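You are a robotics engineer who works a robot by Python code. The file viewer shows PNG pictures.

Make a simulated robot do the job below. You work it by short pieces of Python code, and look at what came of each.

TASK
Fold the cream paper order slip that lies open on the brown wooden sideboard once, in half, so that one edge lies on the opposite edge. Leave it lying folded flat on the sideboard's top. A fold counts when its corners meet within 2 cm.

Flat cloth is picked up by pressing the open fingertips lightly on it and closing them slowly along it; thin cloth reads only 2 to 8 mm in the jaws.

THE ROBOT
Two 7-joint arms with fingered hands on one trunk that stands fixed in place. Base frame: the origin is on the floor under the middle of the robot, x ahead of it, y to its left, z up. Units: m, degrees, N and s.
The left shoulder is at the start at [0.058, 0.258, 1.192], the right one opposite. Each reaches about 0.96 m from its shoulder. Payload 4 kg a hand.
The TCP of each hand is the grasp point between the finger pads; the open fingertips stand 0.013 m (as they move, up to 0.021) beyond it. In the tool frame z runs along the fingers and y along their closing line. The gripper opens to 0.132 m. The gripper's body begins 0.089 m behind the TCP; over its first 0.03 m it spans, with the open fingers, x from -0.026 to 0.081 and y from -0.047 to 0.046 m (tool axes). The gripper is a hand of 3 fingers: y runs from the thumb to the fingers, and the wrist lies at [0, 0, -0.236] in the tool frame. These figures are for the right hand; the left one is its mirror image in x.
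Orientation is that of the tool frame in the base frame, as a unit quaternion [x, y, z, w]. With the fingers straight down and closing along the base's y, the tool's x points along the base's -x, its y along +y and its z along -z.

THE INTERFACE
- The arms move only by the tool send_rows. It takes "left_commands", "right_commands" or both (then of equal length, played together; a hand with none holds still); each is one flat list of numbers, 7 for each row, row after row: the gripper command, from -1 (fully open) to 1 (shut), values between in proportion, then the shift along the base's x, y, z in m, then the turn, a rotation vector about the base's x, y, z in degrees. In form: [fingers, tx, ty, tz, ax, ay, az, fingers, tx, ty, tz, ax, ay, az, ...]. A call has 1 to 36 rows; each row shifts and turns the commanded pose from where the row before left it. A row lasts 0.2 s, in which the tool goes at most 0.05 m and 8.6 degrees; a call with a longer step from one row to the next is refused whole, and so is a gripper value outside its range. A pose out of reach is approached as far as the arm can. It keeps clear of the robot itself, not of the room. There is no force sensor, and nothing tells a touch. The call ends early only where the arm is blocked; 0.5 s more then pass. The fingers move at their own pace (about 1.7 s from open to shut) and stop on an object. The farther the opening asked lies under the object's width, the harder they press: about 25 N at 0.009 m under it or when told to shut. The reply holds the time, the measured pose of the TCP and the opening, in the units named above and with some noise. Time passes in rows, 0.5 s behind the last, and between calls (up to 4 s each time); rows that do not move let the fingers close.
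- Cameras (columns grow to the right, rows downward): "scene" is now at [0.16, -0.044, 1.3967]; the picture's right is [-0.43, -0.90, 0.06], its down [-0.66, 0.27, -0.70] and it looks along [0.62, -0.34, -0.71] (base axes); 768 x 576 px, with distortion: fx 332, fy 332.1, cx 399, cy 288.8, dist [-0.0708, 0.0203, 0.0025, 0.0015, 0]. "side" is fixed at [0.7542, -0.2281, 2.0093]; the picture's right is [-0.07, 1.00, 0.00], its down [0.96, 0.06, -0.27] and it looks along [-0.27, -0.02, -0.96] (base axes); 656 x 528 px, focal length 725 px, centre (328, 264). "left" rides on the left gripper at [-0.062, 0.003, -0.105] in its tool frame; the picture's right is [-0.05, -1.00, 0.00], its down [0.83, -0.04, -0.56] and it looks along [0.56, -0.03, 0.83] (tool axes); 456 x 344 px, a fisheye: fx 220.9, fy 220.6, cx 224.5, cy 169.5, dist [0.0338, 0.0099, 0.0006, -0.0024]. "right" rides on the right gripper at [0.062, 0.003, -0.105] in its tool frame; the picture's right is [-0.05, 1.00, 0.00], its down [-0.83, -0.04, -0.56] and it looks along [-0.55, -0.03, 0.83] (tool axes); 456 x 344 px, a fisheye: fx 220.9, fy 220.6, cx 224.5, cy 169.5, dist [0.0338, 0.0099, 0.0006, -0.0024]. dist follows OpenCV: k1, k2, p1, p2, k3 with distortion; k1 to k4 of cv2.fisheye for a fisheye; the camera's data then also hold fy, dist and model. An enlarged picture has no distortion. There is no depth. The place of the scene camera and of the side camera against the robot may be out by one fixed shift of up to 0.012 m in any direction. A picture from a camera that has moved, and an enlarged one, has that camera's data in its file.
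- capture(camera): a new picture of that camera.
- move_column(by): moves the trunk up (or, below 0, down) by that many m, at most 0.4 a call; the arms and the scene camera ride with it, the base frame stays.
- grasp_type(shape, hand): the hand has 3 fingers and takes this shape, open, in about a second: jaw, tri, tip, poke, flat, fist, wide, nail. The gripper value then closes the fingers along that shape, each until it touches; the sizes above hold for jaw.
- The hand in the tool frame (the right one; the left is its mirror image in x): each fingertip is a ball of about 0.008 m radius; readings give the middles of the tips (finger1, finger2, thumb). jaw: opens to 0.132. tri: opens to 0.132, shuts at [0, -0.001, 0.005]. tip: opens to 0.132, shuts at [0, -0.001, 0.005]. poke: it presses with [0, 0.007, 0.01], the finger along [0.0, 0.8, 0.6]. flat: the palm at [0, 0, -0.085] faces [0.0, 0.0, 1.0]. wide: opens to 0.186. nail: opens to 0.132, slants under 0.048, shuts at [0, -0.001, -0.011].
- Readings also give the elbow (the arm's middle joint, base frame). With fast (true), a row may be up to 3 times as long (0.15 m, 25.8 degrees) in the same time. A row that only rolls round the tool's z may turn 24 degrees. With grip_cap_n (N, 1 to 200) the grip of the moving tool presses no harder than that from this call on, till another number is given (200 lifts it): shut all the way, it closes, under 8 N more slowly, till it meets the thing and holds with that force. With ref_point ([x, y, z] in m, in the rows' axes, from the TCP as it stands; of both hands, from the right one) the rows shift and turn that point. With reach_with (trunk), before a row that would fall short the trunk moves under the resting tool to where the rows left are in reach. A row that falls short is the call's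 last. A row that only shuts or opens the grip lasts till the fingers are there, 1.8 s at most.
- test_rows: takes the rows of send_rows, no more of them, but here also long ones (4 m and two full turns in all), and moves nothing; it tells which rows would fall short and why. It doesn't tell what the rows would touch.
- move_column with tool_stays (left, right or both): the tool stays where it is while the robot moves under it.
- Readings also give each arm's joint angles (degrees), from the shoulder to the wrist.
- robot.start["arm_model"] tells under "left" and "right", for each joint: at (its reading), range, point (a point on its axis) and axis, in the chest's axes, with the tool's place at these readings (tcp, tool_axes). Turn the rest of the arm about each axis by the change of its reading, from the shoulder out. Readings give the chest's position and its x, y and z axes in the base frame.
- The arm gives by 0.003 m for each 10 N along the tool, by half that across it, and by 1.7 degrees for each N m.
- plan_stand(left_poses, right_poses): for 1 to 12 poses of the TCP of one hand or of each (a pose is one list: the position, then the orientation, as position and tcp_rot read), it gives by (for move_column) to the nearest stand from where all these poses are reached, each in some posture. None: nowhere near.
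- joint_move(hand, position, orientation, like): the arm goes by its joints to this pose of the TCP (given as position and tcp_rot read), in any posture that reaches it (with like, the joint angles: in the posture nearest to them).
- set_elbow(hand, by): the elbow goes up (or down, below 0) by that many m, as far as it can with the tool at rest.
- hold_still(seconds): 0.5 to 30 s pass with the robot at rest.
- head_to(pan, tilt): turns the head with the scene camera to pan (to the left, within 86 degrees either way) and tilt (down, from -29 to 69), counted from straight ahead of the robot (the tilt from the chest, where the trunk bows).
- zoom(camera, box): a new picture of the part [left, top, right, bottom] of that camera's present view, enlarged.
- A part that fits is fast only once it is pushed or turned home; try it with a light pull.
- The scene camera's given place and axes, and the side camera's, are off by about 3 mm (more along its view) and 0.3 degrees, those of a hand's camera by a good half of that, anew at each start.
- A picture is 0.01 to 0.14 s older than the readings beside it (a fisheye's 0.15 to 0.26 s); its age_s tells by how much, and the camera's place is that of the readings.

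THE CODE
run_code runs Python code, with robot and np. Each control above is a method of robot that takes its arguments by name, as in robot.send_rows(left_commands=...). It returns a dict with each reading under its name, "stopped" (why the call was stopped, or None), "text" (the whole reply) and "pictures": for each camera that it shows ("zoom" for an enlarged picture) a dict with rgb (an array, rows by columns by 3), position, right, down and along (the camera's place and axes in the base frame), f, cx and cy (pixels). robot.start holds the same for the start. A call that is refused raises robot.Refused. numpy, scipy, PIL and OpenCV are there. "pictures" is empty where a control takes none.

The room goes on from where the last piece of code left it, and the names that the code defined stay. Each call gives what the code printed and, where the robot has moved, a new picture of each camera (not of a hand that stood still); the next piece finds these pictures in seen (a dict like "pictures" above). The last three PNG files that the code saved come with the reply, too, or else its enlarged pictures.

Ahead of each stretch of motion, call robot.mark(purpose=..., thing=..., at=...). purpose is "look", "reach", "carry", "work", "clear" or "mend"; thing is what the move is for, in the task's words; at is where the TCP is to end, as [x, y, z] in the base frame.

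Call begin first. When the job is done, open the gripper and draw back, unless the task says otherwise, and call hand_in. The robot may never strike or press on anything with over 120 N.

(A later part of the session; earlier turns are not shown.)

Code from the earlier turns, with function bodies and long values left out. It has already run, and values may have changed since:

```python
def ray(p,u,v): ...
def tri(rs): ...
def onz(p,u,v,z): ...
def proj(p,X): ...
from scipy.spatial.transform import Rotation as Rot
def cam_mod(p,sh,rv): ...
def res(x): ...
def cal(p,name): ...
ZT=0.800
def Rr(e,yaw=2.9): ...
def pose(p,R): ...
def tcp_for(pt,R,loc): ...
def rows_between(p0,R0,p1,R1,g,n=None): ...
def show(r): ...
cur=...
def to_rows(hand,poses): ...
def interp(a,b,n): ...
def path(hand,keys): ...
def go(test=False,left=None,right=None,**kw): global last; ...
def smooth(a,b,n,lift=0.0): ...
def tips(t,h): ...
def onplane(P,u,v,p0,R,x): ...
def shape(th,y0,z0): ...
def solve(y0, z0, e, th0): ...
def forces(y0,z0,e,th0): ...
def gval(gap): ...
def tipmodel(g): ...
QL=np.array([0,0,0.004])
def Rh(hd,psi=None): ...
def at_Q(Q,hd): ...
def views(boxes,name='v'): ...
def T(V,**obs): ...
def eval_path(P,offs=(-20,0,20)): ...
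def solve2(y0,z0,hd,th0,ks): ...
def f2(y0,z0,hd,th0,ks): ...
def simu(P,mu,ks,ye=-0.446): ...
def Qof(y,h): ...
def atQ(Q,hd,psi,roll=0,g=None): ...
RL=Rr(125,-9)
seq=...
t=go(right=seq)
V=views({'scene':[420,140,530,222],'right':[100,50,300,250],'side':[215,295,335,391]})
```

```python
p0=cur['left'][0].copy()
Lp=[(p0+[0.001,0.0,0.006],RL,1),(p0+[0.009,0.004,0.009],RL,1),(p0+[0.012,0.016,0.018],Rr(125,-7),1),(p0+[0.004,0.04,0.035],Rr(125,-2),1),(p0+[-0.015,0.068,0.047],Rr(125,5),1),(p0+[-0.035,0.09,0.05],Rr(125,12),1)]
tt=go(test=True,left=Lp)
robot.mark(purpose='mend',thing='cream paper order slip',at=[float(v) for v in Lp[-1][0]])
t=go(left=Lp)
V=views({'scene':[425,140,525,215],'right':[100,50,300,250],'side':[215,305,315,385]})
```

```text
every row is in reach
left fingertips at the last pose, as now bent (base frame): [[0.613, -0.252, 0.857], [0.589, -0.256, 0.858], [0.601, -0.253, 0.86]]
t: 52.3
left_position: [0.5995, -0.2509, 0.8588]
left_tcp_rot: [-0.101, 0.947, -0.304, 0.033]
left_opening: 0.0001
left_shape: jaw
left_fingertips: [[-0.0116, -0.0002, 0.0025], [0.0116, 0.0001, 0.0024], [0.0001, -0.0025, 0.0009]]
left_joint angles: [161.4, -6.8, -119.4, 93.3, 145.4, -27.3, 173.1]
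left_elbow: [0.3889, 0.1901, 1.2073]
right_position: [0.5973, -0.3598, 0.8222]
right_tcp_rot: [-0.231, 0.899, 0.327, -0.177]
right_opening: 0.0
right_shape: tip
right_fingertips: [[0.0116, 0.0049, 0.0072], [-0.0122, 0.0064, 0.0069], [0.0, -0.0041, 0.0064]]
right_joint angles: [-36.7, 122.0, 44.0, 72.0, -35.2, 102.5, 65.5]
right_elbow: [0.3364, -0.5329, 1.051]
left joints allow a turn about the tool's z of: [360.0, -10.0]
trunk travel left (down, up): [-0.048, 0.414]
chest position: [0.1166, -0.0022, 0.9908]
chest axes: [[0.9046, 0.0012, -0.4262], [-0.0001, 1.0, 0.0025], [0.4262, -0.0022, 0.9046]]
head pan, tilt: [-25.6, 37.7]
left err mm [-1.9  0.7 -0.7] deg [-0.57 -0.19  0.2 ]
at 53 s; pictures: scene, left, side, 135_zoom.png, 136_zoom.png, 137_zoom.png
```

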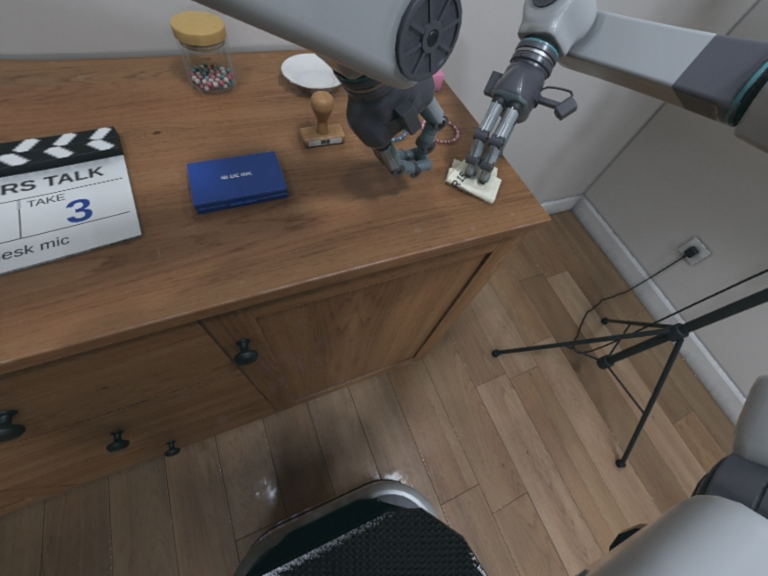

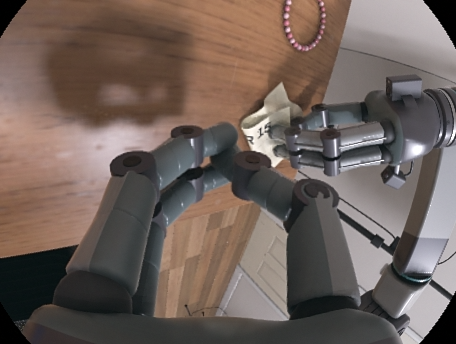

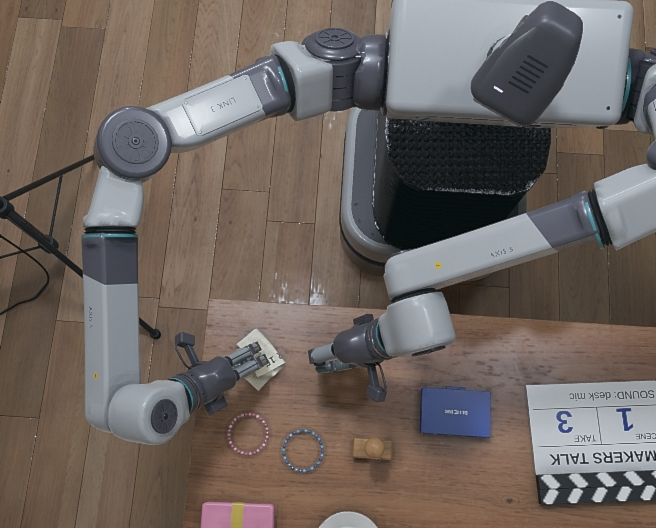

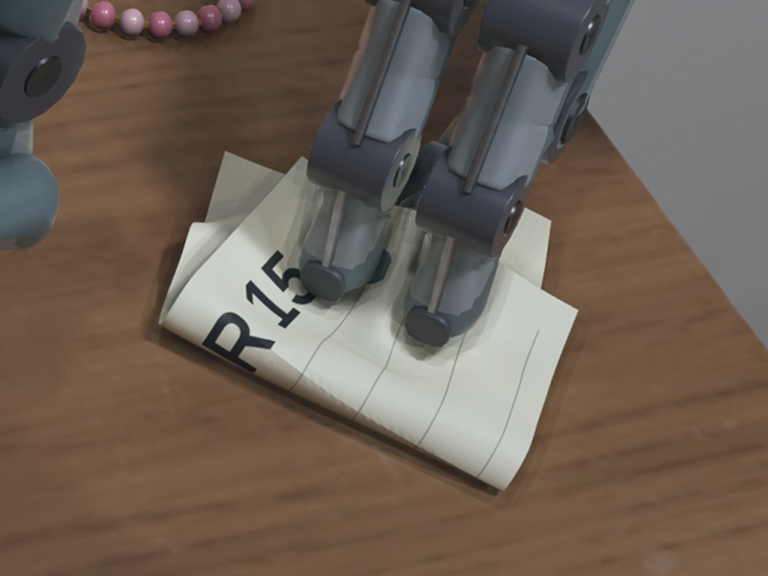

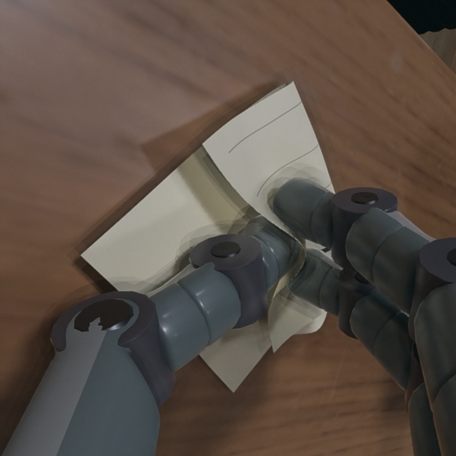

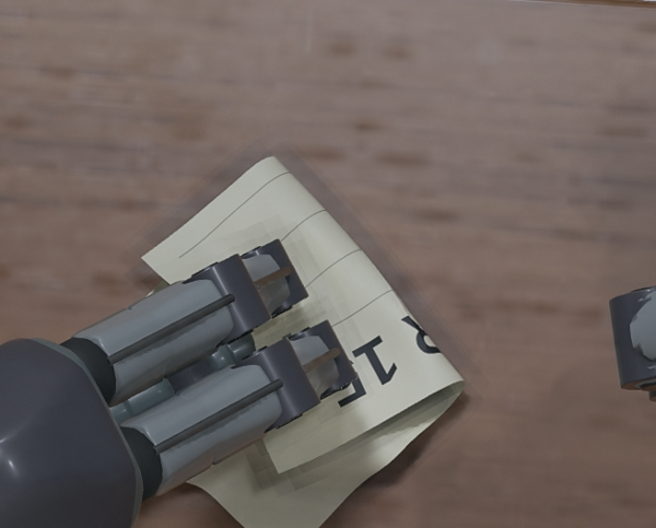

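```python
print('NL',T(V,right=(80,258),scene=(551,220)))
print('FL',T(V,right=(234,392),scene=(225,152)))
print('NR',T(V,right=(202,144),side=(141,258),scene=(578,311)))
print('FR',T(V,right=(274,352),side=(280,473),scene=(303,157)))
print('apex near',T(V,scene=(503,490),right=(294,82),side=(272,156)))
print('apex far',T(V,scene=(160,324),side=(465,383)))
print('bump',T(V,scene=(192,224),right=(322,325)))
V2=views({'left':[232,75,322,165],'side':[225,335,305,399]})
```

```text
NL (array([ 0.6085, -0.4113,  0.8087]), [0.0008, 0.0008])
FL (array([ 0.6477, -0.3511,  0.8028]), [0.001, 0.001])
NR (array([ 0.5759, -0.3925,  0.817 ]), [0.0014, 0.0011, 0.0006])
FR (array([ 0.6274, -0.3524,  0.8183]), [0.0012, 0.0009, 0.001])
apex near (array([ 0.5457, -0.3621,  0.805 ]), [0.0007, 0.0011, 0.0008])
apex far (array([ 0.6012, -0.3085,  0.8074]), [0.0001, 0.0001])
bump (array([ 0.6196, -0.3251,  0.8116]), [0.0017, 0.0017])
at 53 s; pictures: 139_zoom.png, 140_zoom.png
```

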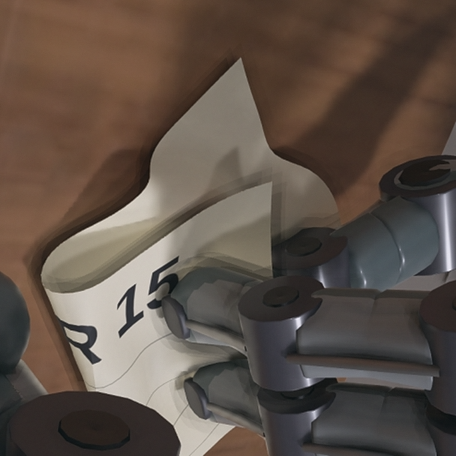

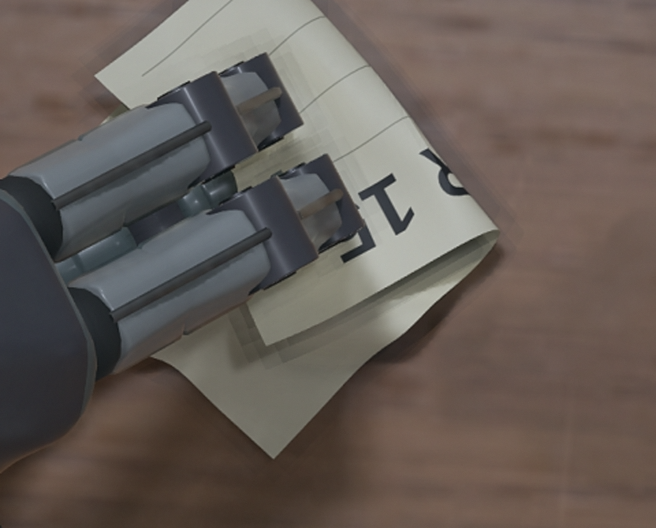

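```python
Qc=cur['right'][0]+cur['right'][1].apply(QL);print(Qc)
Qt=np.array([.575,-.374,.8245])
n=8;prof=np.r_[0.6,np.ones(n-2),0.6];prof=np.cumsum(prof)/prof.sum()
seq=[atQ(Qc+(Qt-Qc)*np.array([u,u,min(1,u*3)]),-3,38-52*u,3*(1-u)) for u in prof]
tt=go(test=True,right=seq)
robot.mark(purpose='mend',thing='cream paper order slip',at=[float(v) for v in seq[-1][0]])
t=go(right=seq); print(tips(t,'right').round(4))
V=views({'scene':[440,145,550,228],'right':[60,30,320,290],'left':[230,50,340,160]})
```

```text
[ 0.593  -0.359   0.8185]
every row is in reach
right fingertips at the last pose, as now bent (base frame): [[0.566, -0.364, 0.827], [0.589, -0.371, 0.825], [0.575, -0.374, 0.821]]
t: 54.7
left_position: [0.6004, -0.2514, 0.8587]
left_tcp_rot: [-0.099, 0.947, -0.303, 0.033]
left_opening: 0.0001
left_shape: jaw
left_fingertips: [[-0.0116, -0.0002, 0.0025], [0.0116, 0.0001, 0.0024], [0.0001, -0.0025, 0.0009]]
left_joint angles: [161.1, -6.7, -119.2, 93.0, 145.1, -27.8, 172.9]
left_elbow: [0.3878, 0.1932, 1.2068]
right_position: [0.5754, -0.3765, 0.8274]
right_tcp_rot: [0.176, 0.912, 0.371, 0.006]
right_opening: 0.0
right_shape: tip
right_fingertips: [[0.0116, 0.0049, 0.0072], [-0.0117, 0.0063, 0.0059], [0.0, -0.0041, 0.0064]]
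right_joint angles: [-18.4, 87.6, 42.8, 99.2, -50.2, 76.4, 114.1]
right_elbow: [0.1694, -0.5991, 0.9624]
right joints allow a turn about the tool's z of: [50.0, -280.0]
trunk travel left (down, up): [-0.048, 0.414]
chest position: [0.1168, -0.0027, 0.9906]
chest axes: [[0.9051, 0.0013, -0.4253], [-0.0001, 1.0, 0.0027], [0.4253, -0.0024, 0.9051]]
head pan, tilt: [-25.6, 37.7]
right err mm [ 1.   0.2 -0. ] deg [0.41 0.04 0.11]
[[ 0.5671 -0.3646  0.8269]
 [ 0.5892 -0.3722  0.826 ]
 [ 0.575  -0.3749  0.82  ]]
at 55 s; pictures: scene, right, side, 143_zoom.png, 144_zoom.png, 145_zoom.png
```

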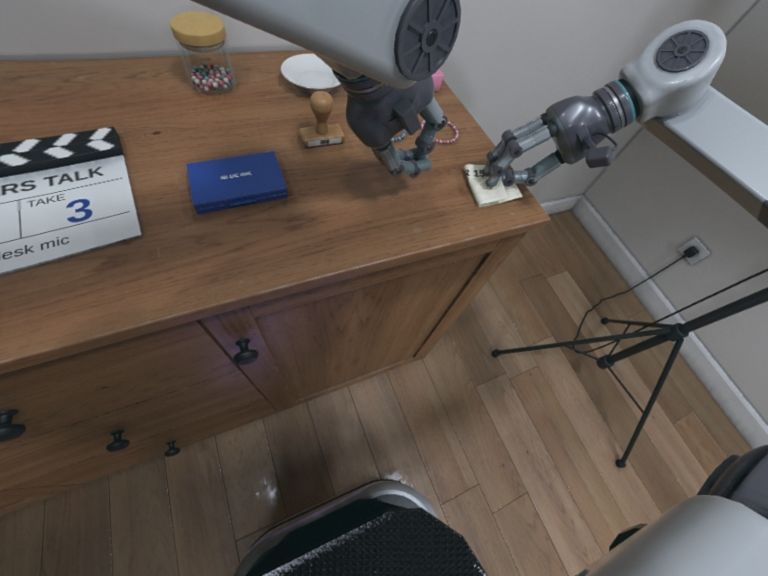

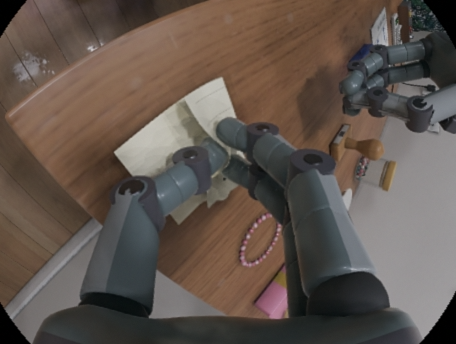

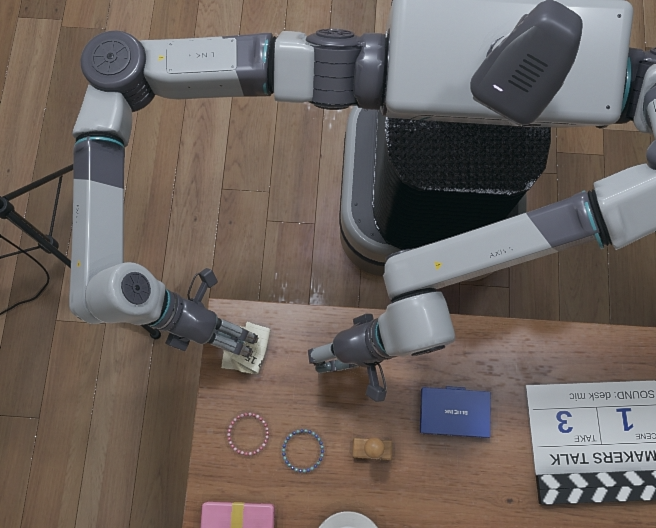

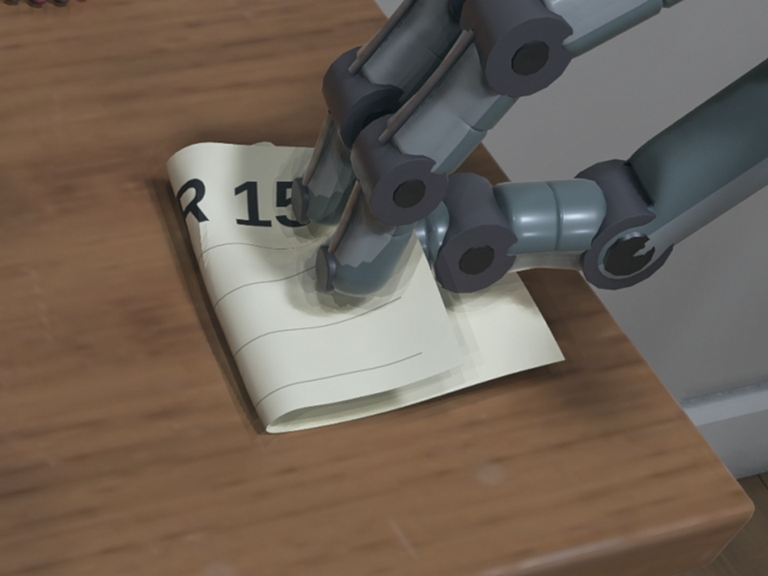

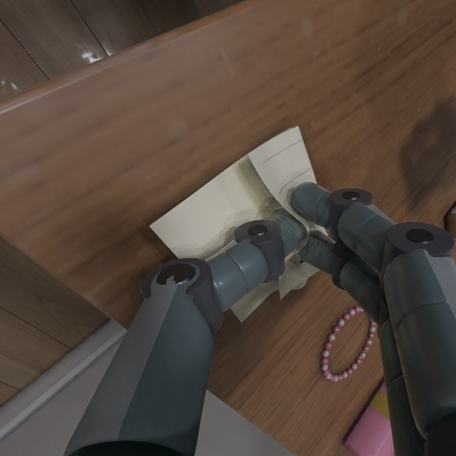

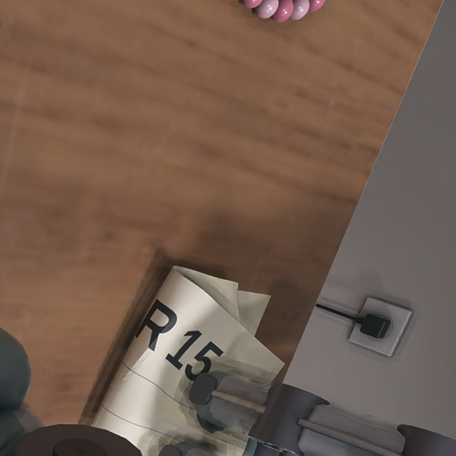

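```python
print('NL',T(V,right=(149,226),scene=(566,359)))
print('FL',T(V,right=(242,322),left=(271,295)))
print('NR',T(V,right=(248,155),scene=(463,366)))
print('FR',T(V,right=(280,301),left=(284,365)))
print('apex near',T(V,scene=(267,430),right=(299,126)))
print('apex far',T(V,scene=(168,160),left=(174,266)))
Rn=cur['right'][1]; p0=cur['right'][0].copy()
back=Rot.from_euler('z',-14,degrees=True).apply([0,-1,0]); yt=Rn.apply([0,1,0])
# keep the thumb nearly still while the fingers lift off, then back out
seq=[(p0+yt*0.004,Rn,gval(0.008)),(p0+yt*0.008,Rn,gval(0.016)),(p0+yt*0.011+back*.004,Rn,gval(0.02))]
seq+=[(p0+yt*0.011+back*d_+[0,0,dz],Rn,gval(0.02)) for d_,dz in [(.012,.001),(.024,.003),(.036,.006),(.048,.012)]]
robot.mark(purpose='clear',thing='cream paper order slip',at=[float(v) for v in seq[-1][0]])
t=go(right=seq); print(tips(t,'right').round(4))
V=views({'scene':[440,145,550,228],'right':[150,30,370,250],'side':[205,300,305,380]})
```

```text
NL (array([ 0.5407, -0.4169,  0.8108]), [0.0018, 0.0018])
FL (array([ 0.6133, -0.4163,  0.7981]), [0.0, 0.0])
NR (array([ 0.5371, -0.3773,  0.8225]), [0.0009, 0.0009])
FR (array([ 0.5977, -0.3991,  0.8225]), [0.0006, 0.0006])
apex near (array([ 0.5458, -0.3383,  0.8052]), [0.0006, 0.0006])
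apex far (array([ 0.6211, -0.351 ,  0.8084]), [0.0024, 0.0024])
t: 56.6
left_position: [0.6005, -0.2514, 0.8585]
left_tcp_rot: [-0.099, 0.947, -0.303, 0.033]
left_opening: 0.0001
left_shape: jaw
left_fingertips: [[-0.0116, -0.0002, 0.0025], [0.0116, 0.0001, 0.0024], [0.0001, -0.0025, 0.0009]]
left_joint angles: [161.1, -6.7, -119.2, 93.1, 145.1, -27.8, 172.9]
left_elbow: [0.3878, 0.1932, 1.2068]
right_position: [0.5677, -0.4154, 0.8455]
right_tcp_rot: [0.177, 0.913, 0.368, 0.005]
right_opening: 0.0219
right_shape: tip
right_fingertips: [[0.0119, 0.0187, 0.0049], [-0.012, 0.0182, 0.005], [0.0, -0.0189, 0.0039]]
right_joint angles: [-15.8, 85.3, 44.5, 95.0, -51.3, 83.7, 112.6]
right_elbow: [0.1615, -0.5984, 0.9561]
right joints allow a turn about the tool's z of: [60.0, -280.0]
trunk travel left (down, up): [-0.048, 0.414]
chest position: [0.117, -0.0027, 0.9906]
chest axes: [[0.905, 0.0012, -0.4254], [0.0, 1.0, 0.0027], [0.4254, -0.0025, 0.905]]
head pan, tilt: [-25.6, 37.7]
right err mm [ 1.4  0.5 -1.3] deg [0.08 0.25 0.07]
[[ 0.5632 -0.3958  0.856 ]
 [ 0.5855 -0.4038  0.8527]
 [ 0.5622 -0.4254  0.8299]]
at 57 s; pictures: scene, right, side, 148_zoom.png, 149_zoom.png, 150_zoom.png
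```

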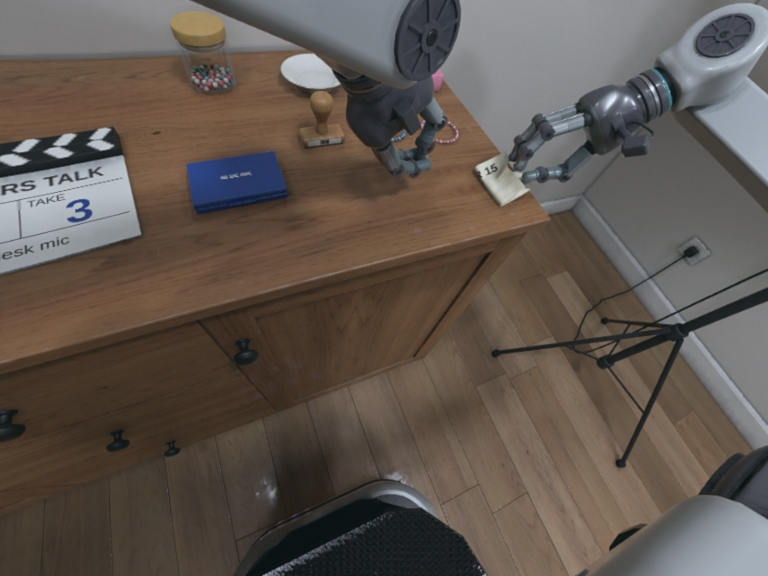

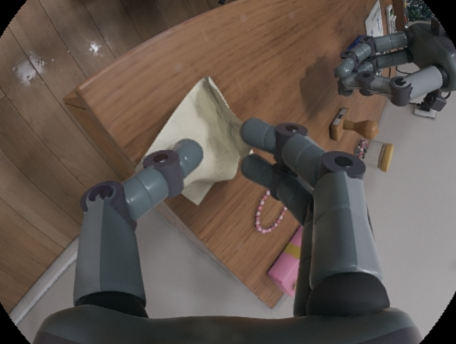

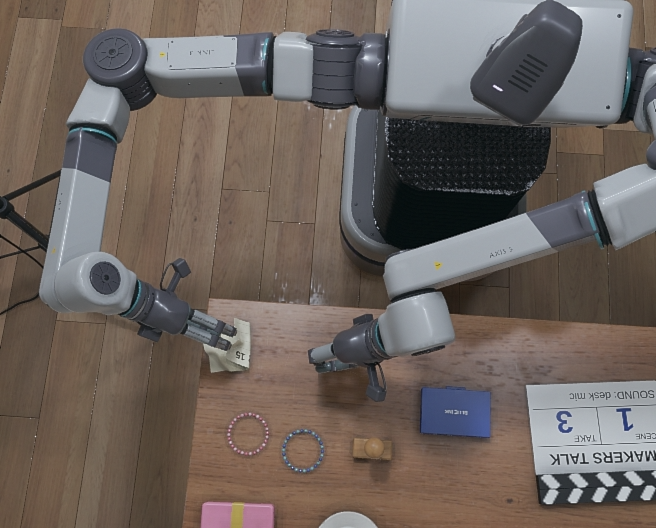

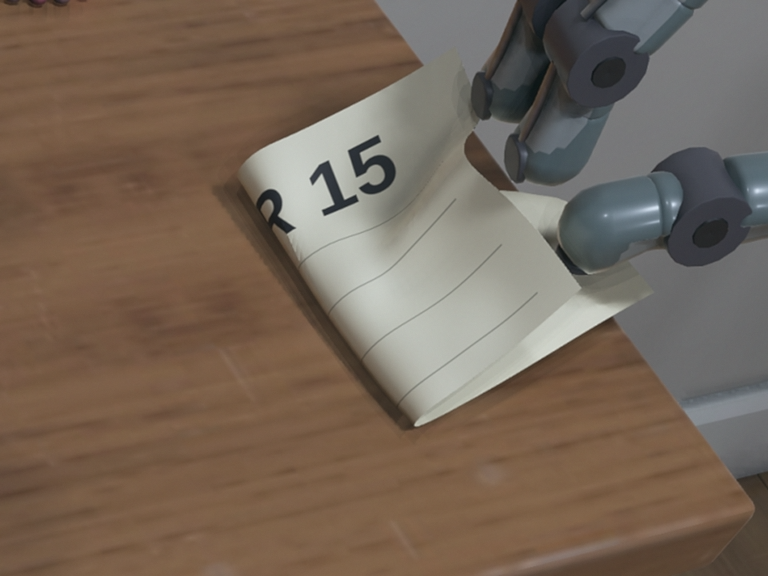

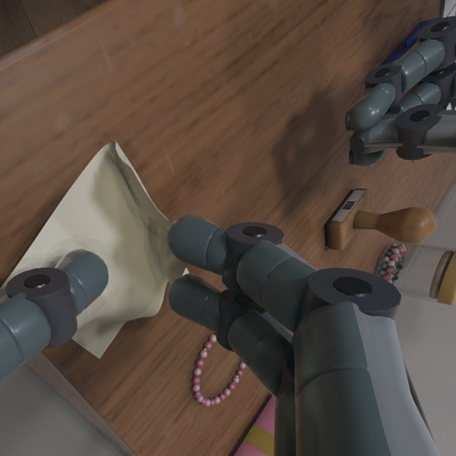

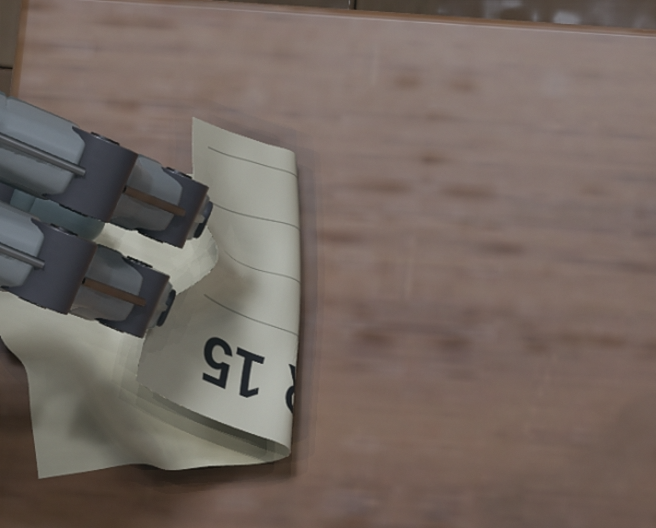

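```python
print('NL',[onz(V['scene'],653,294,z).round(4) for z in (.801,.806,.812)])
print('FL',T(V,right=(100,358),side=(38,478)))
print('NR',T(V,right=(114,143),side=(192,117),scene=(580,287)))
print('FR',T(V,right=(188,272),side=(138,386),scene=(457,51)))
print('apex near',T(V,scene=(417,426),side=(294,152)))
print('apex far',T(V,scene=(238,170),side=(291,454)))
print('crimp top',T(V,scene=(464,150),side=(218,258)))
V2=views({'left':[240,70,330,160],'right':[120,60,270,210]})
```

```text
NL [array([ 0.5632, -0.4648,  0.801 ]), array([ 0.5594, -0.4585,  0.806 ]), array([ 0.5548, -0.451 ,  0.812 ])]
FL (array([ 0.624 , -0.4321,  0.798 ]), [0.0, 0.0])
NR (array([ 0.534 , -0.3969,  0.8392]), [0.0065, 0.0027, 0.0045])
FR (array([ 0.5974, -0.3976,  0.8452]), [0.0136, 0.009, 0.0066])
apex near (array([ 0.5377, -0.3745,  0.8052]), [0.0, 0.0])
apex far (array([ 0.6149, -0.3676,  0.8106]), [0.0004, 0.0004])
crimp top (array([ 0.5733, -0.385 ,  0.8493]), [0.0001, 0.0001])
at 57 s; pictures: 152_zoom.png, 153_zoom.png
```

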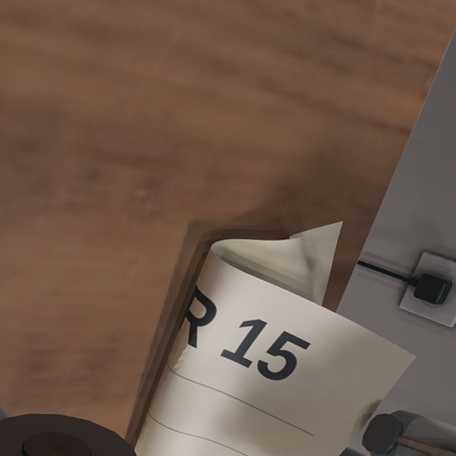

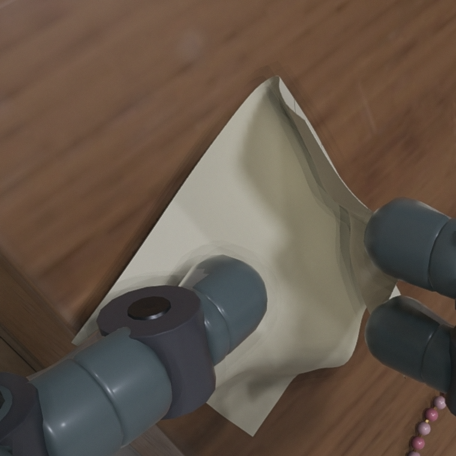

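```python
W={'scene':V['scene'],'side':V['side'],'right':V2['right'],'left':V2['left']}
print('NL',T(W,scene=(653,294),right=(73,342)))
print('FL',T(W,right=(252,436),side=(38,478),left=(343,222)))
print('NR',T(W,side=(192,117),scene=(580,287)))
print('FR',T(W,side=(138,386),scene=(457,51),left=(417,355)))
print('apex far',T(W,scene=(238,170),side=(291,454),left=(212,244)))
print('bump',T(W,side=(165,470),left=(300,238),right=(340,367)))
# project the far and near edge samples
print('left tips',tips(t,'left').round(4))
```

```text
NL (array([ 0.5557, -0.4536,  0.8097]), [0.0007, 0.0007])
FL (array([ 0.6231, -0.4323,  0.7979]), [0.0006, 0.0009, 0.0013])
NR (array([ 0.5372, -0.3962,  0.8426]), [0.0002, 0.0002])
FR (array([ 0.6038, -0.4025,  0.8462]), [0.0017, 0.0018, 0.0018])
apex far (array([ 0.615 , -0.3676,  0.8079]), [0.0023, 0.0001, 0.0023])
bump (array([ 0.62  , -0.3987,  0.808 ]), [0.0009, 0.0018, 0.0011])
left tips [[ 0.6122 -0.2506  0.8566]
 [ 0.5894 -0.2551  0.8565]
 [ 0.6009 -0.2539  0.8592]]
at 57 s; pictures: none, as the robot has not moved
```

```python
def fm(pt,gap,e,yaw):
    R=Rr(e,yaw); return (tcp_for(pt,R,[0,gap/2+.008,.005]),R,gval(gap))
print(cur['right'][1].apply([0,0,1]),cur['right'][1].apply([1,0,0]))
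K=[((.576,-.411,.865),.036,44,-13),((.578,-.423,.871),.051,44,-7),((.580,-.430,.870),.066,45,-1),((.581,-.433,.863),.081,45,5),((.582,-.433,.853),.096,46,10),((.582,-.431,.843),.111,46,13),((.581,-.427,.834),.126,46,14),((.579,-.420,.827),.132,46,14),((.577,-.411,.822),.132,46,14),((.575,-.402,.818),.132,46,14),((.5735,-.397,.813),.132,46,14),((.5733,-.3963,.808),.132,46,14),((.5733,-.3963,.8058),.132,46,14)]
seq=[fm(*k) for k in K]
for (p,R,g),k in zip(seq,K): print((p+R.apply([0,-k[1]/2-.008,.004])).round(3),end=' ')
tt=go(test=True,right=seq)
robot.mark(purpose='mend',thing='cream paper order slip',at=[float(v) for v in seq[-1][0]])
t=go(right=seq); print(tips(t,'right').round(4))
V=views({'scene':[450,140,560,222],'right':[250,60,410,220],'side':[190,300,290,380]})
```

```text
[ 0.14327679  0.66882715 -0.72948064] [-0.93743077  0.32804844  0.11665235]
[ 0.568 -0.447  0.828] [ 0.572 -0.47   0.823] [ 0.579 -0.489  0.813] [ 0.587 -0.502  0.795] [ 0.596 -0.513  0.776] [ 0.603 -0.521  0.755] [ 0.606 -0.527  0.736] [ 0.605 -0.524  0.725] [ 0.603 -0.515  0.72 ] [ 0.601 -0.506  0.716] [ 0.599 -0.501  0.711] [ 0.599 -0.5    0.706] [ 0.599 -0.5    0.704] every row is in reach
right fingertips at the last pose, as now bent (base frame): [[0.572, -0.437, 0.767], [0.595, -0.431, 0.767], [0.59, -0.461, 0.742]]
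Traceback (most recent call last):
  File "code46", line 10, in <module>
    t=go(right=seq); print(tips(t,'right').round(4))
  File "code7", line 27, in go
    t=robot.send_rows(**args,**kw); last=t
Refused: row 1 steps farther than a row can; nothing moved
at 57 s; pictures: scene, side
```

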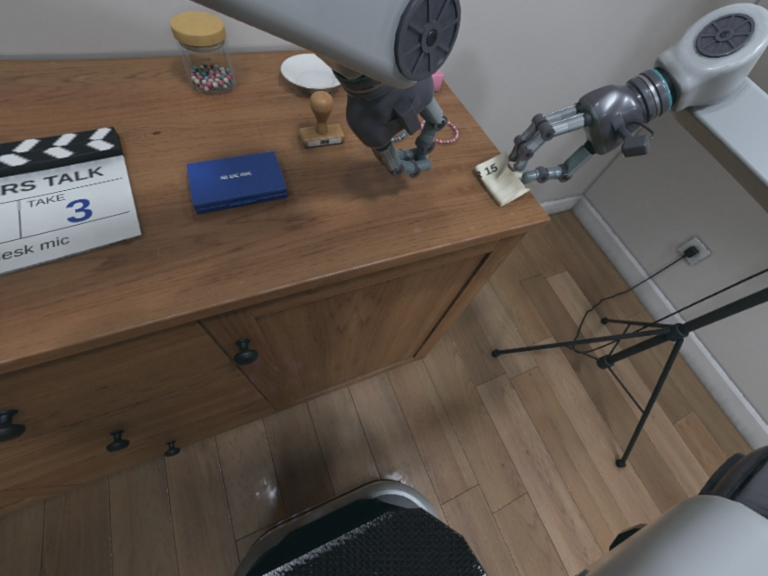

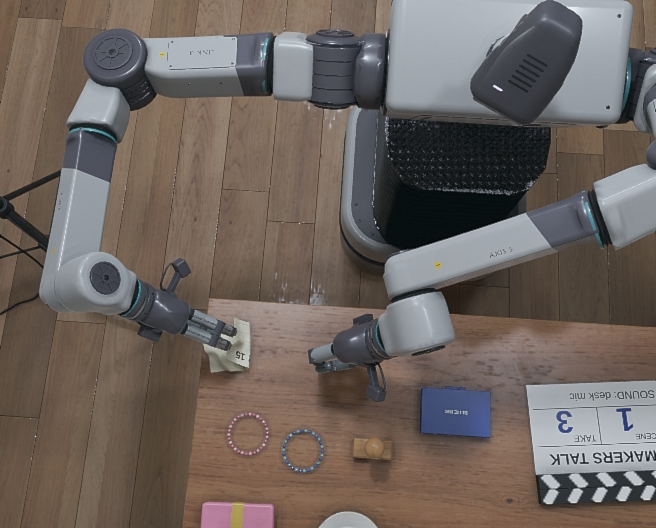

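```python
R0=cur['right'][1];R1=Rr(46,14);rv=(R1*R0.inv()).as_rotvec();print(np.degrees(np.linalg.norm(rv)))
seq=[]
for i,(pt,gap,e_,yw) in enumerate(K):
    R=Rot.from_rotvec(rv*min(1,[.12,.3,.49,.68,.86,1,1,1,1,1,1,1,1][i]))*R0
    seq.append((tcp_for(pt,R,[0,gap/2+.008,.005]),R,gval(gap)))
    print((seq[-1][0]+R.apply([0,-gap/2-.008,.004])).round(3),end=' ')
t=go(right=seq); print(tips(t,'right').round(4))
V=views({'scene':[450,140,560,222],'right':[250,60,410,220],'side':[190,300,290,380]})
```

```text
33.886196866012384
[ 0.562 -0.447  0.83 ] [ 0.566 -0.471  0.826] [ 0.574 -0.49   0.814] [ 0.583 -0.503  0.796] [ 0.594 -0.513  0.776] [ 0.604 -0.52   0.755] [ 0.606 -0.527  0.736] [ 0.605 -0.524  0.725] [ 0.603 -0.515  0.72 ] [ 0.601 -0.506  0.716] [ 0.599 -0.501  0.711] [ 0.599 -0.5    0.706] [ 0.599 -0.5    0.704] t: 59.5
left_position: [0.6003, -0.2515, 0.8587]
left_tcp_rot: [-0.099, 0.947, -0.303, 0.033]
left_opening: 0.0001
left_shape: jaw
left_fingertips: [[-0.0116, -0.0002, 0.0025], [0.0116, 0.0001, 0.0024], [0.0001, -0.0025, 0.0009]]
left_joint angles: [161.9, -6.5, -118.9, 93.3, 145.2, -28.1, 173.1]
left_elbow: [0.3917, 0.1933, 1.2023]
right_position: [0.5867, -0.4498, 0.7579]
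right_tcp_rot: [-0.114, 0.92, 0.373, -0.047]
right_opening: 0.1317
right_shape: tip
right_fingertips: [[0.012, 0.0756, 0.0055], [-0.0114, 0.075, 0.0055], [-0.0003, -0.0754, 0.0038]]
right_joint angles: [-33.0, 105.3, 36.9, 73.8, -35.1, 90.3, 61.9]
right_elbow: [0.2559, -0.5826, 1.0066]
right joints allow a turn about the tool's z of: [140.0, -230.0]
trunk travel left (down, up): [-0.048, 0.414]
chest position: [0.1187, -0.0021, 0.9877]
chest axes: [[0.9025, 0.0012, -0.4307], [0.0, 1.0, 0.0028], [0.4307, -0.0025, 0.9025]]
head pan, tilt: [-25.6, 37.7]
right err mm [-0.3  1.5 -0.1] deg [0.12 0.12 0.16]
[[ 0.5609 -0.3964  0.8066]
 [ 0.5837 -0.3911  0.8062]
 [ 0.5995 -0.4996  0.7027]]
at 60 s; pictures: scene, right, side, 158_zoom.png, 159_zoom.png, 160_zoom.png
```

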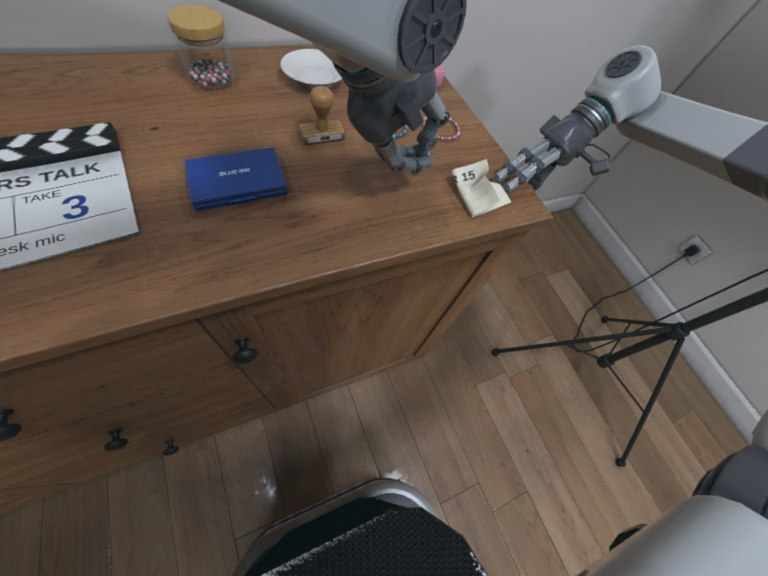

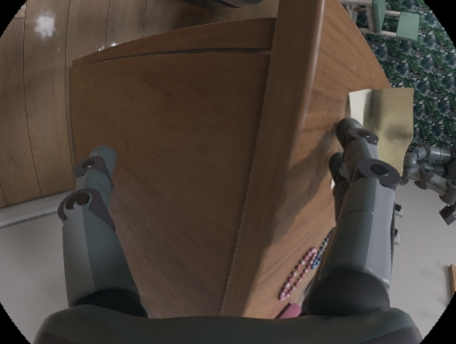

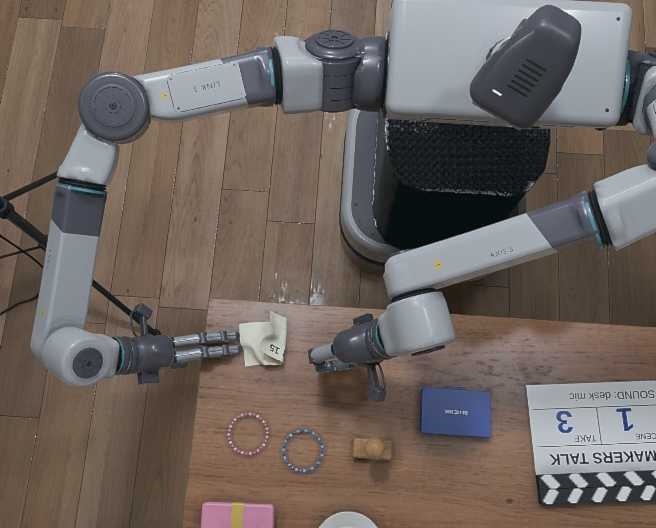

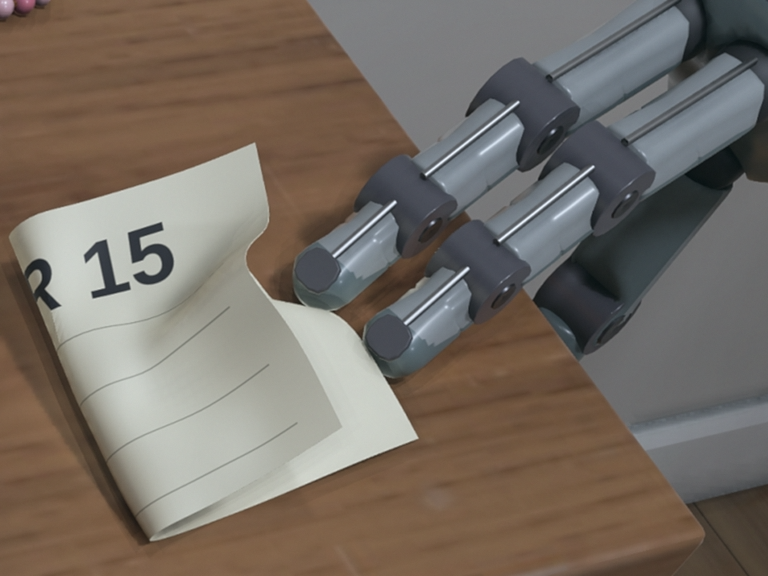

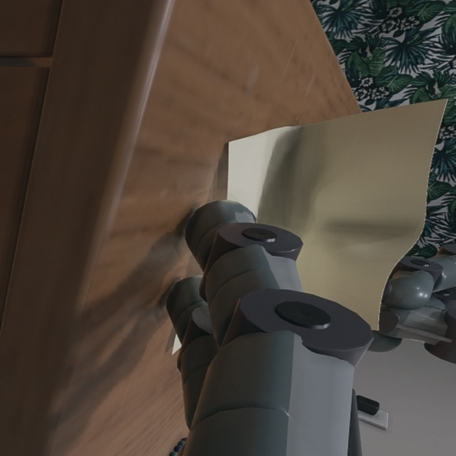

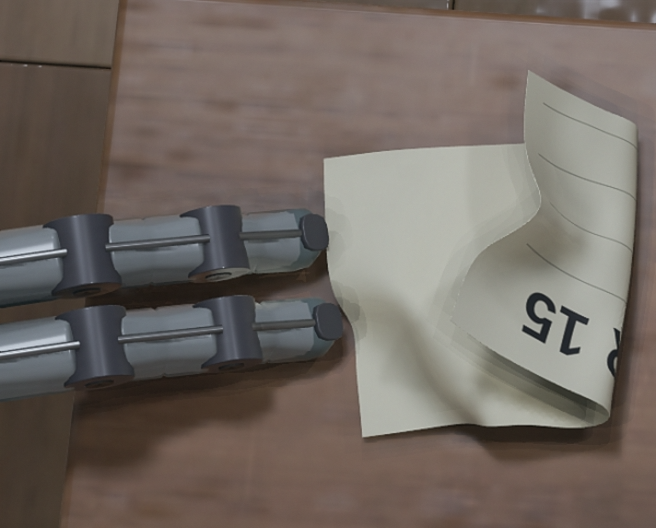

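```python
print('NL',T(V,scene=(418,438),right=(229,141),side=(324,158)))
print('FL',T(V,right=(173,353),side=(363,437)))
print('NR',T(V,side=(528,70),scene=(342,428),right=(447,99)))
print('FR',T(V,side=(452,322),scene=(255,143),right=(378,330)))
print('apex near',T(V,scene=(151,540),side=(637,124)))
print('apex far',T(V,scene=(9,238),side=(608,420)))
print('crimp top',T(V,scene=(246,258),side=(540,205)))
print('ridge at free edge',T(V,scene=(335,312),side=(333,280)))
```

```text
NL (array([ 0.5397, -0.3932,  0.8007]), [0.001, 0.0007, 0.0007])
FL (array([ 0.6101, -0.3753,  0.8017]), [0.0003, 0.0003])
NR (array([ 0.5206, -0.3392,  0.8374]), [0.0006, 0.0009, 0.0006])
FR (array([ 0.5864, -0.3512,  0.849 ]), [0.0007, 0.0011, 0.0007])
apex near (array([ 0.5265, -0.3124,  0.8056]), [0.0003, 0.0003])
apex far (array([ 0.6035, -0.3132,  0.8163]), [0.0004, 0.0004])
crimp top (array([ 0.5566, -0.3315,  0.8503]), [0.0001, 0.0001])
ridge at free edge (array([ 0.5722, -0.3859,  0.8098]), [0.0001, 0.0001])
at 60 s; pictures: none, as the robot has not moved
```

```python
K=[((.573,-.399,.818),48,14),((.573,-.398,.833),52,13),((.570,-.385,.841),57,13),((.567,-.369,.839),61,12),((.5645,-.355,.830),64,12),((.563,-.345,.820),65,12),((.562,-.339,.812),65,12),((.5618,-.3378,.808),65,12),((.5618,-.3378,.8055),65,12)]
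seq=[fm(pt,.132,e_,yw) for pt,e_,yw in K]
for p,R,g in seq: print((p+R.apply([0,-.075,.004])).round(3),end=' ')
tt=go(test=True,right=seq)
robot.mark(purpose='mend',thing='cream paper order slip',at=[float(v) for v in seq[-1][0]])
t=go(right=seq); print(tips(t,'right').round(4))
V=views({'scene':[425,135,535,217],'right':[250,60,430,240],'side':[210,295,310,375]})
```

```text
[ 0.6   -0.507  0.719] [ 0.6   -0.513  0.742] [ 0.598 -0.507  0.761] [ 0.594 -0.497  0.768] [ 0.592 -0.486  0.766] [ 0.591 -0.478  0.758] [ 0.59  -0.472  0.75 ] [ 0.59  -0.47   0.746] [ 0.59  -0.47   0.743] every row is in reach
right fingertips at the last pose, as now bent (base frame): [[0.551, -0.338, 0.806], [0.574, -0.333, 0.806], [0.591, -0.469, 0.744]]
t: 61.9
left_position: [0.6005, -0.2514, 0.8584]
left_tcp_rot: [-0.099, 0.947, -0.303, 0.033]
left_opening: 0.0001
left_shape: jaw
left_fingertips: [[-0.0116, -0.0002, 0.0025], [0.0116, 0.0001, 0.0024], [0.0001, -0.0025, 0.0009]]
left_joint angles: [161.8, -6.5, -118.9, 93.2, 145.2, -28.1, 173.1]
left_elbow: [0.3891, 0.1923, 1.2022]
right_position: [0.5764, -0.4042, 0.7802]
right_tcp_rot: [-0.103, 0.97, 0.218, -0.024]
right_opening: 0.1317
right_shape: tip
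right_fingertips: [[0.012, 0.0756, 0.0055], [-0.0114, 0.075, 0.0055], [-0.0003, -0.0754, 0.0038]]
right_joint angles: [-18.0, 102.0, 36.1, 91.9, -56.2, 84.0, 83.6]
right_elbow: [0.2269, -0.5865, 1.021]
right joints allow a turn about the tool's z of: [90.0, -250.0]
trunk travel left (down, up): [-0.048, 0.414]
chest position: [0.1187, -0.0018, 0.9876]
chest axes: [[0.9025, 0.0011, -0.4307], [0.0, 1.0, 0.0025], [0.4307, -0.0023, 0.9025]]
head pan, tilt: [-25.6, 37.7]
right err mm [0.2 1.3 1.4] deg [0.32 0.16 0.14]
[[ 0.5498 -0.3376  0.8076]
 [ 0.5728 -0.3332  0.8073]
 [ 0.5906 -0.4692  0.7445]]
at 62 s; pictures: scene, right, side, 164_zoom.png, 165_zoom.png, 166_zoom.png
```

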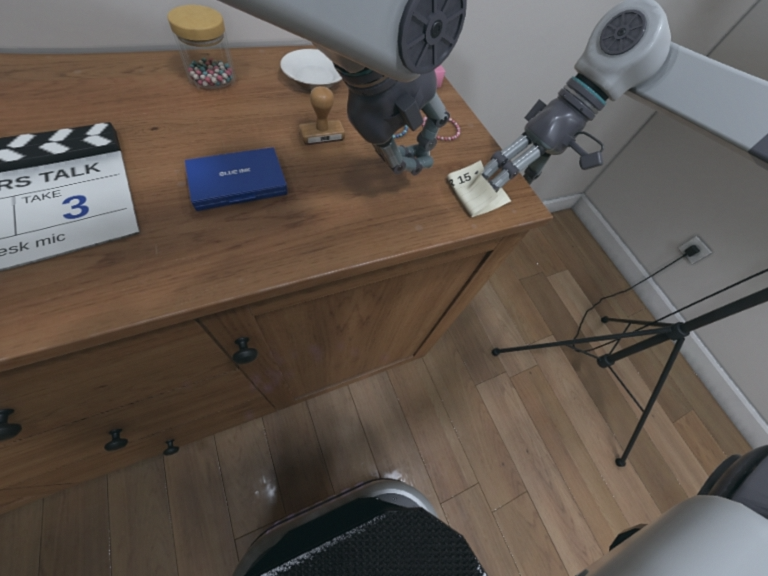

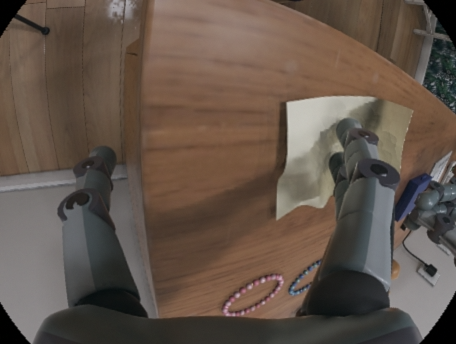

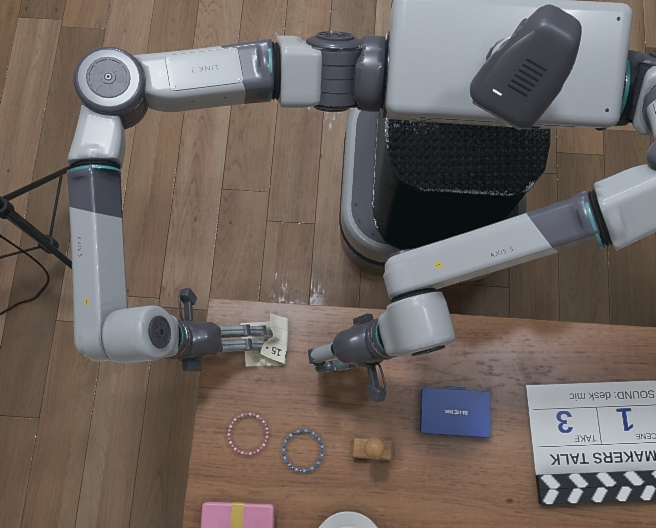

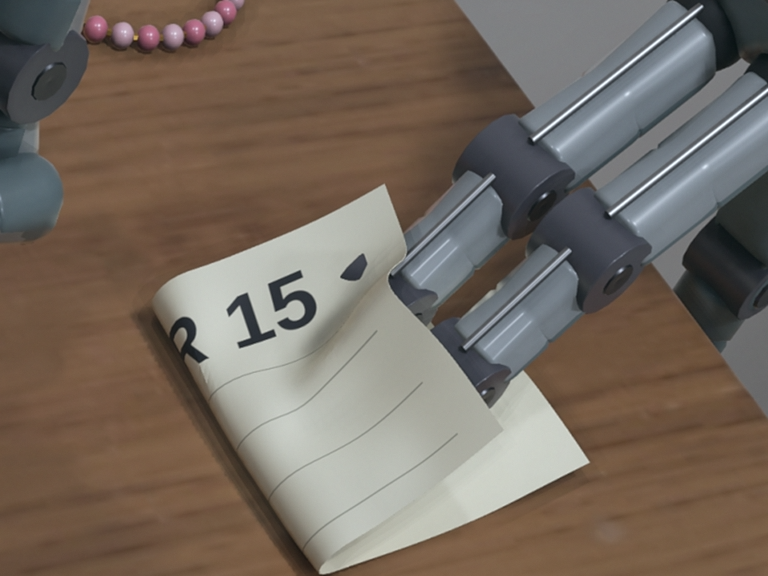

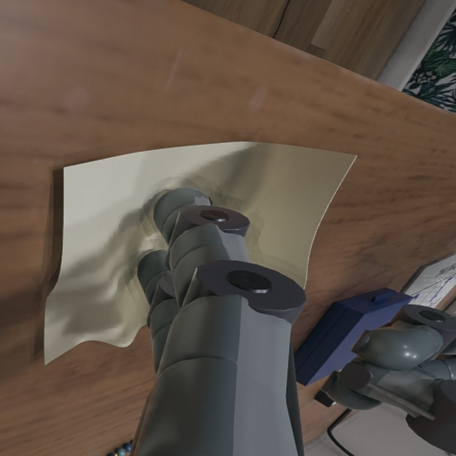

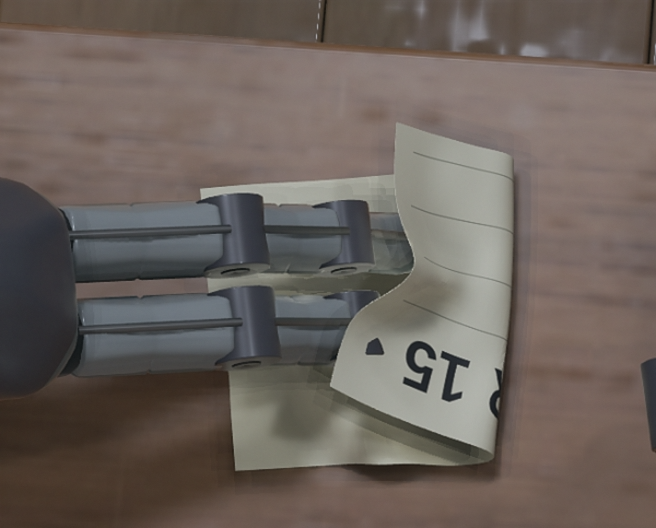

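```python
NLb=T(V,scene=(590,462),right=(64,168),side=(200,189));FLb=T(V,right=(44,366),side=(236,471));print(NLb,FLb)
def sw_coords(X,NL,FL,psi):
    u=np.array([-np.sin(np.radians(psi)),np.cos(np.radians(psi)),0]);w=np.array([u[1],-u[0],0]);c=(np.array(NL)+FL)/2
    return np.round([(X-c)@u*1000,(X-c)@w*1000,(X[2]-ZT)*1000],1)
for X in tips(t,'right')[:2]: print(sw_coords(X,NLb[0],FLb[0],11))
n=5;prof=np.r_[0.6,np.ones(n-2),0.6];prof=np.cumsum(prof)/prof.sum()
seq=[fm(np.array([.5618,-.3378,.8055])+u*np.array([.010,-.042,0]),.132,65-21*u,12-4*u) for u in prof]
for p,R,g in seq: print((p+R.apply([0,-.075,.004])).round(3),end=' ')
robot.mark(purpose='mend',thing='cream paper order slip',at=[float(v) for v in seq[-1][0]])
t=go(right=seq); print(tips(t,'right').round(4))
V=views({'scene':[445,135,555,217],'right':[250,50,440,240],'side':[195,295,295,375]})
```

```text
(array([ 0.5401, -0.3908,  0.8051]), [0.0006, 0.0007, 0.0007]) (array([ 0.6115, -0.3744,  0.8052]), [0.0007, 0.0007])
[ 49.1 -16.9   7.6]
[49.   6.5  7.3]
[ 0.589 -0.473  0.736] [ 0.588 -0.477  0.725] [ 0.588 -0.48   0.715] [ 0.587 -0.482  0.705] [ 0.586 -0.483  0.699] t: 63.4
left_position: [0.6004, -0.2514, 0.8586]
left_tcp_rot: [-0.099, 0.947, -0.303, 0.033]
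left_opening: 0.0001
left_shape: jaw
left_fingertips: [[-0.0116, -0.0002, 0.0025], [0.0116, 0.0001, 0.0024], [0.0001, -0.0025, 0.0009]]
left_joint angles: [161.8, -6.5, -118.9, 93.2, 145.2, -28.1, 173.1]
left_elbow: [0.3891, 0.1923, 1.2022]
right_position: [0.5813, -0.4334, 0.7574]
right_tcp_rot: [-0.065, 0.917, 0.393, -0.029]
right_opening: 0.1317
right_shape: tip
right_fingertips: [[0.0121, 0.0761, 0.0051], [-0.0114, 0.075, 0.0055], [-0.0003, -0.0754, 0.0038]]
right_joint angles: [-28.8, 101.0, 33.7, 79.6, -34.4, 85.4, 67.5]
right_elbow: [0.2286, -0.5925, 0.9981]
right joints allow a turn about the tool's z of: [140.0, -240.0]
trunk travel left (down, up): [-0.048, 0.414]
chest position: [0.1186, -0.0018, 0.9876]
chest axes: [[0.9025, 0.0011, -0.4307], [0.0, 1.0, 0.0025], [0.4307, -0.0023, 0.9025]]
head pan, tilt: [-25.6, 37.7]
right err mm [1.8 0.9 1.7] deg [0.38 0.18 0.16]
[[ 0.5615 -0.3795  0.809 ]
 [ 0.5848 -0.3766  0.8079]
 [ 0.5885 -0.4821  0.7002]]
at 63 s; pictures: scene, right, side, 169_zoom.png, 170_zoom.png, 171_zoom.png
```

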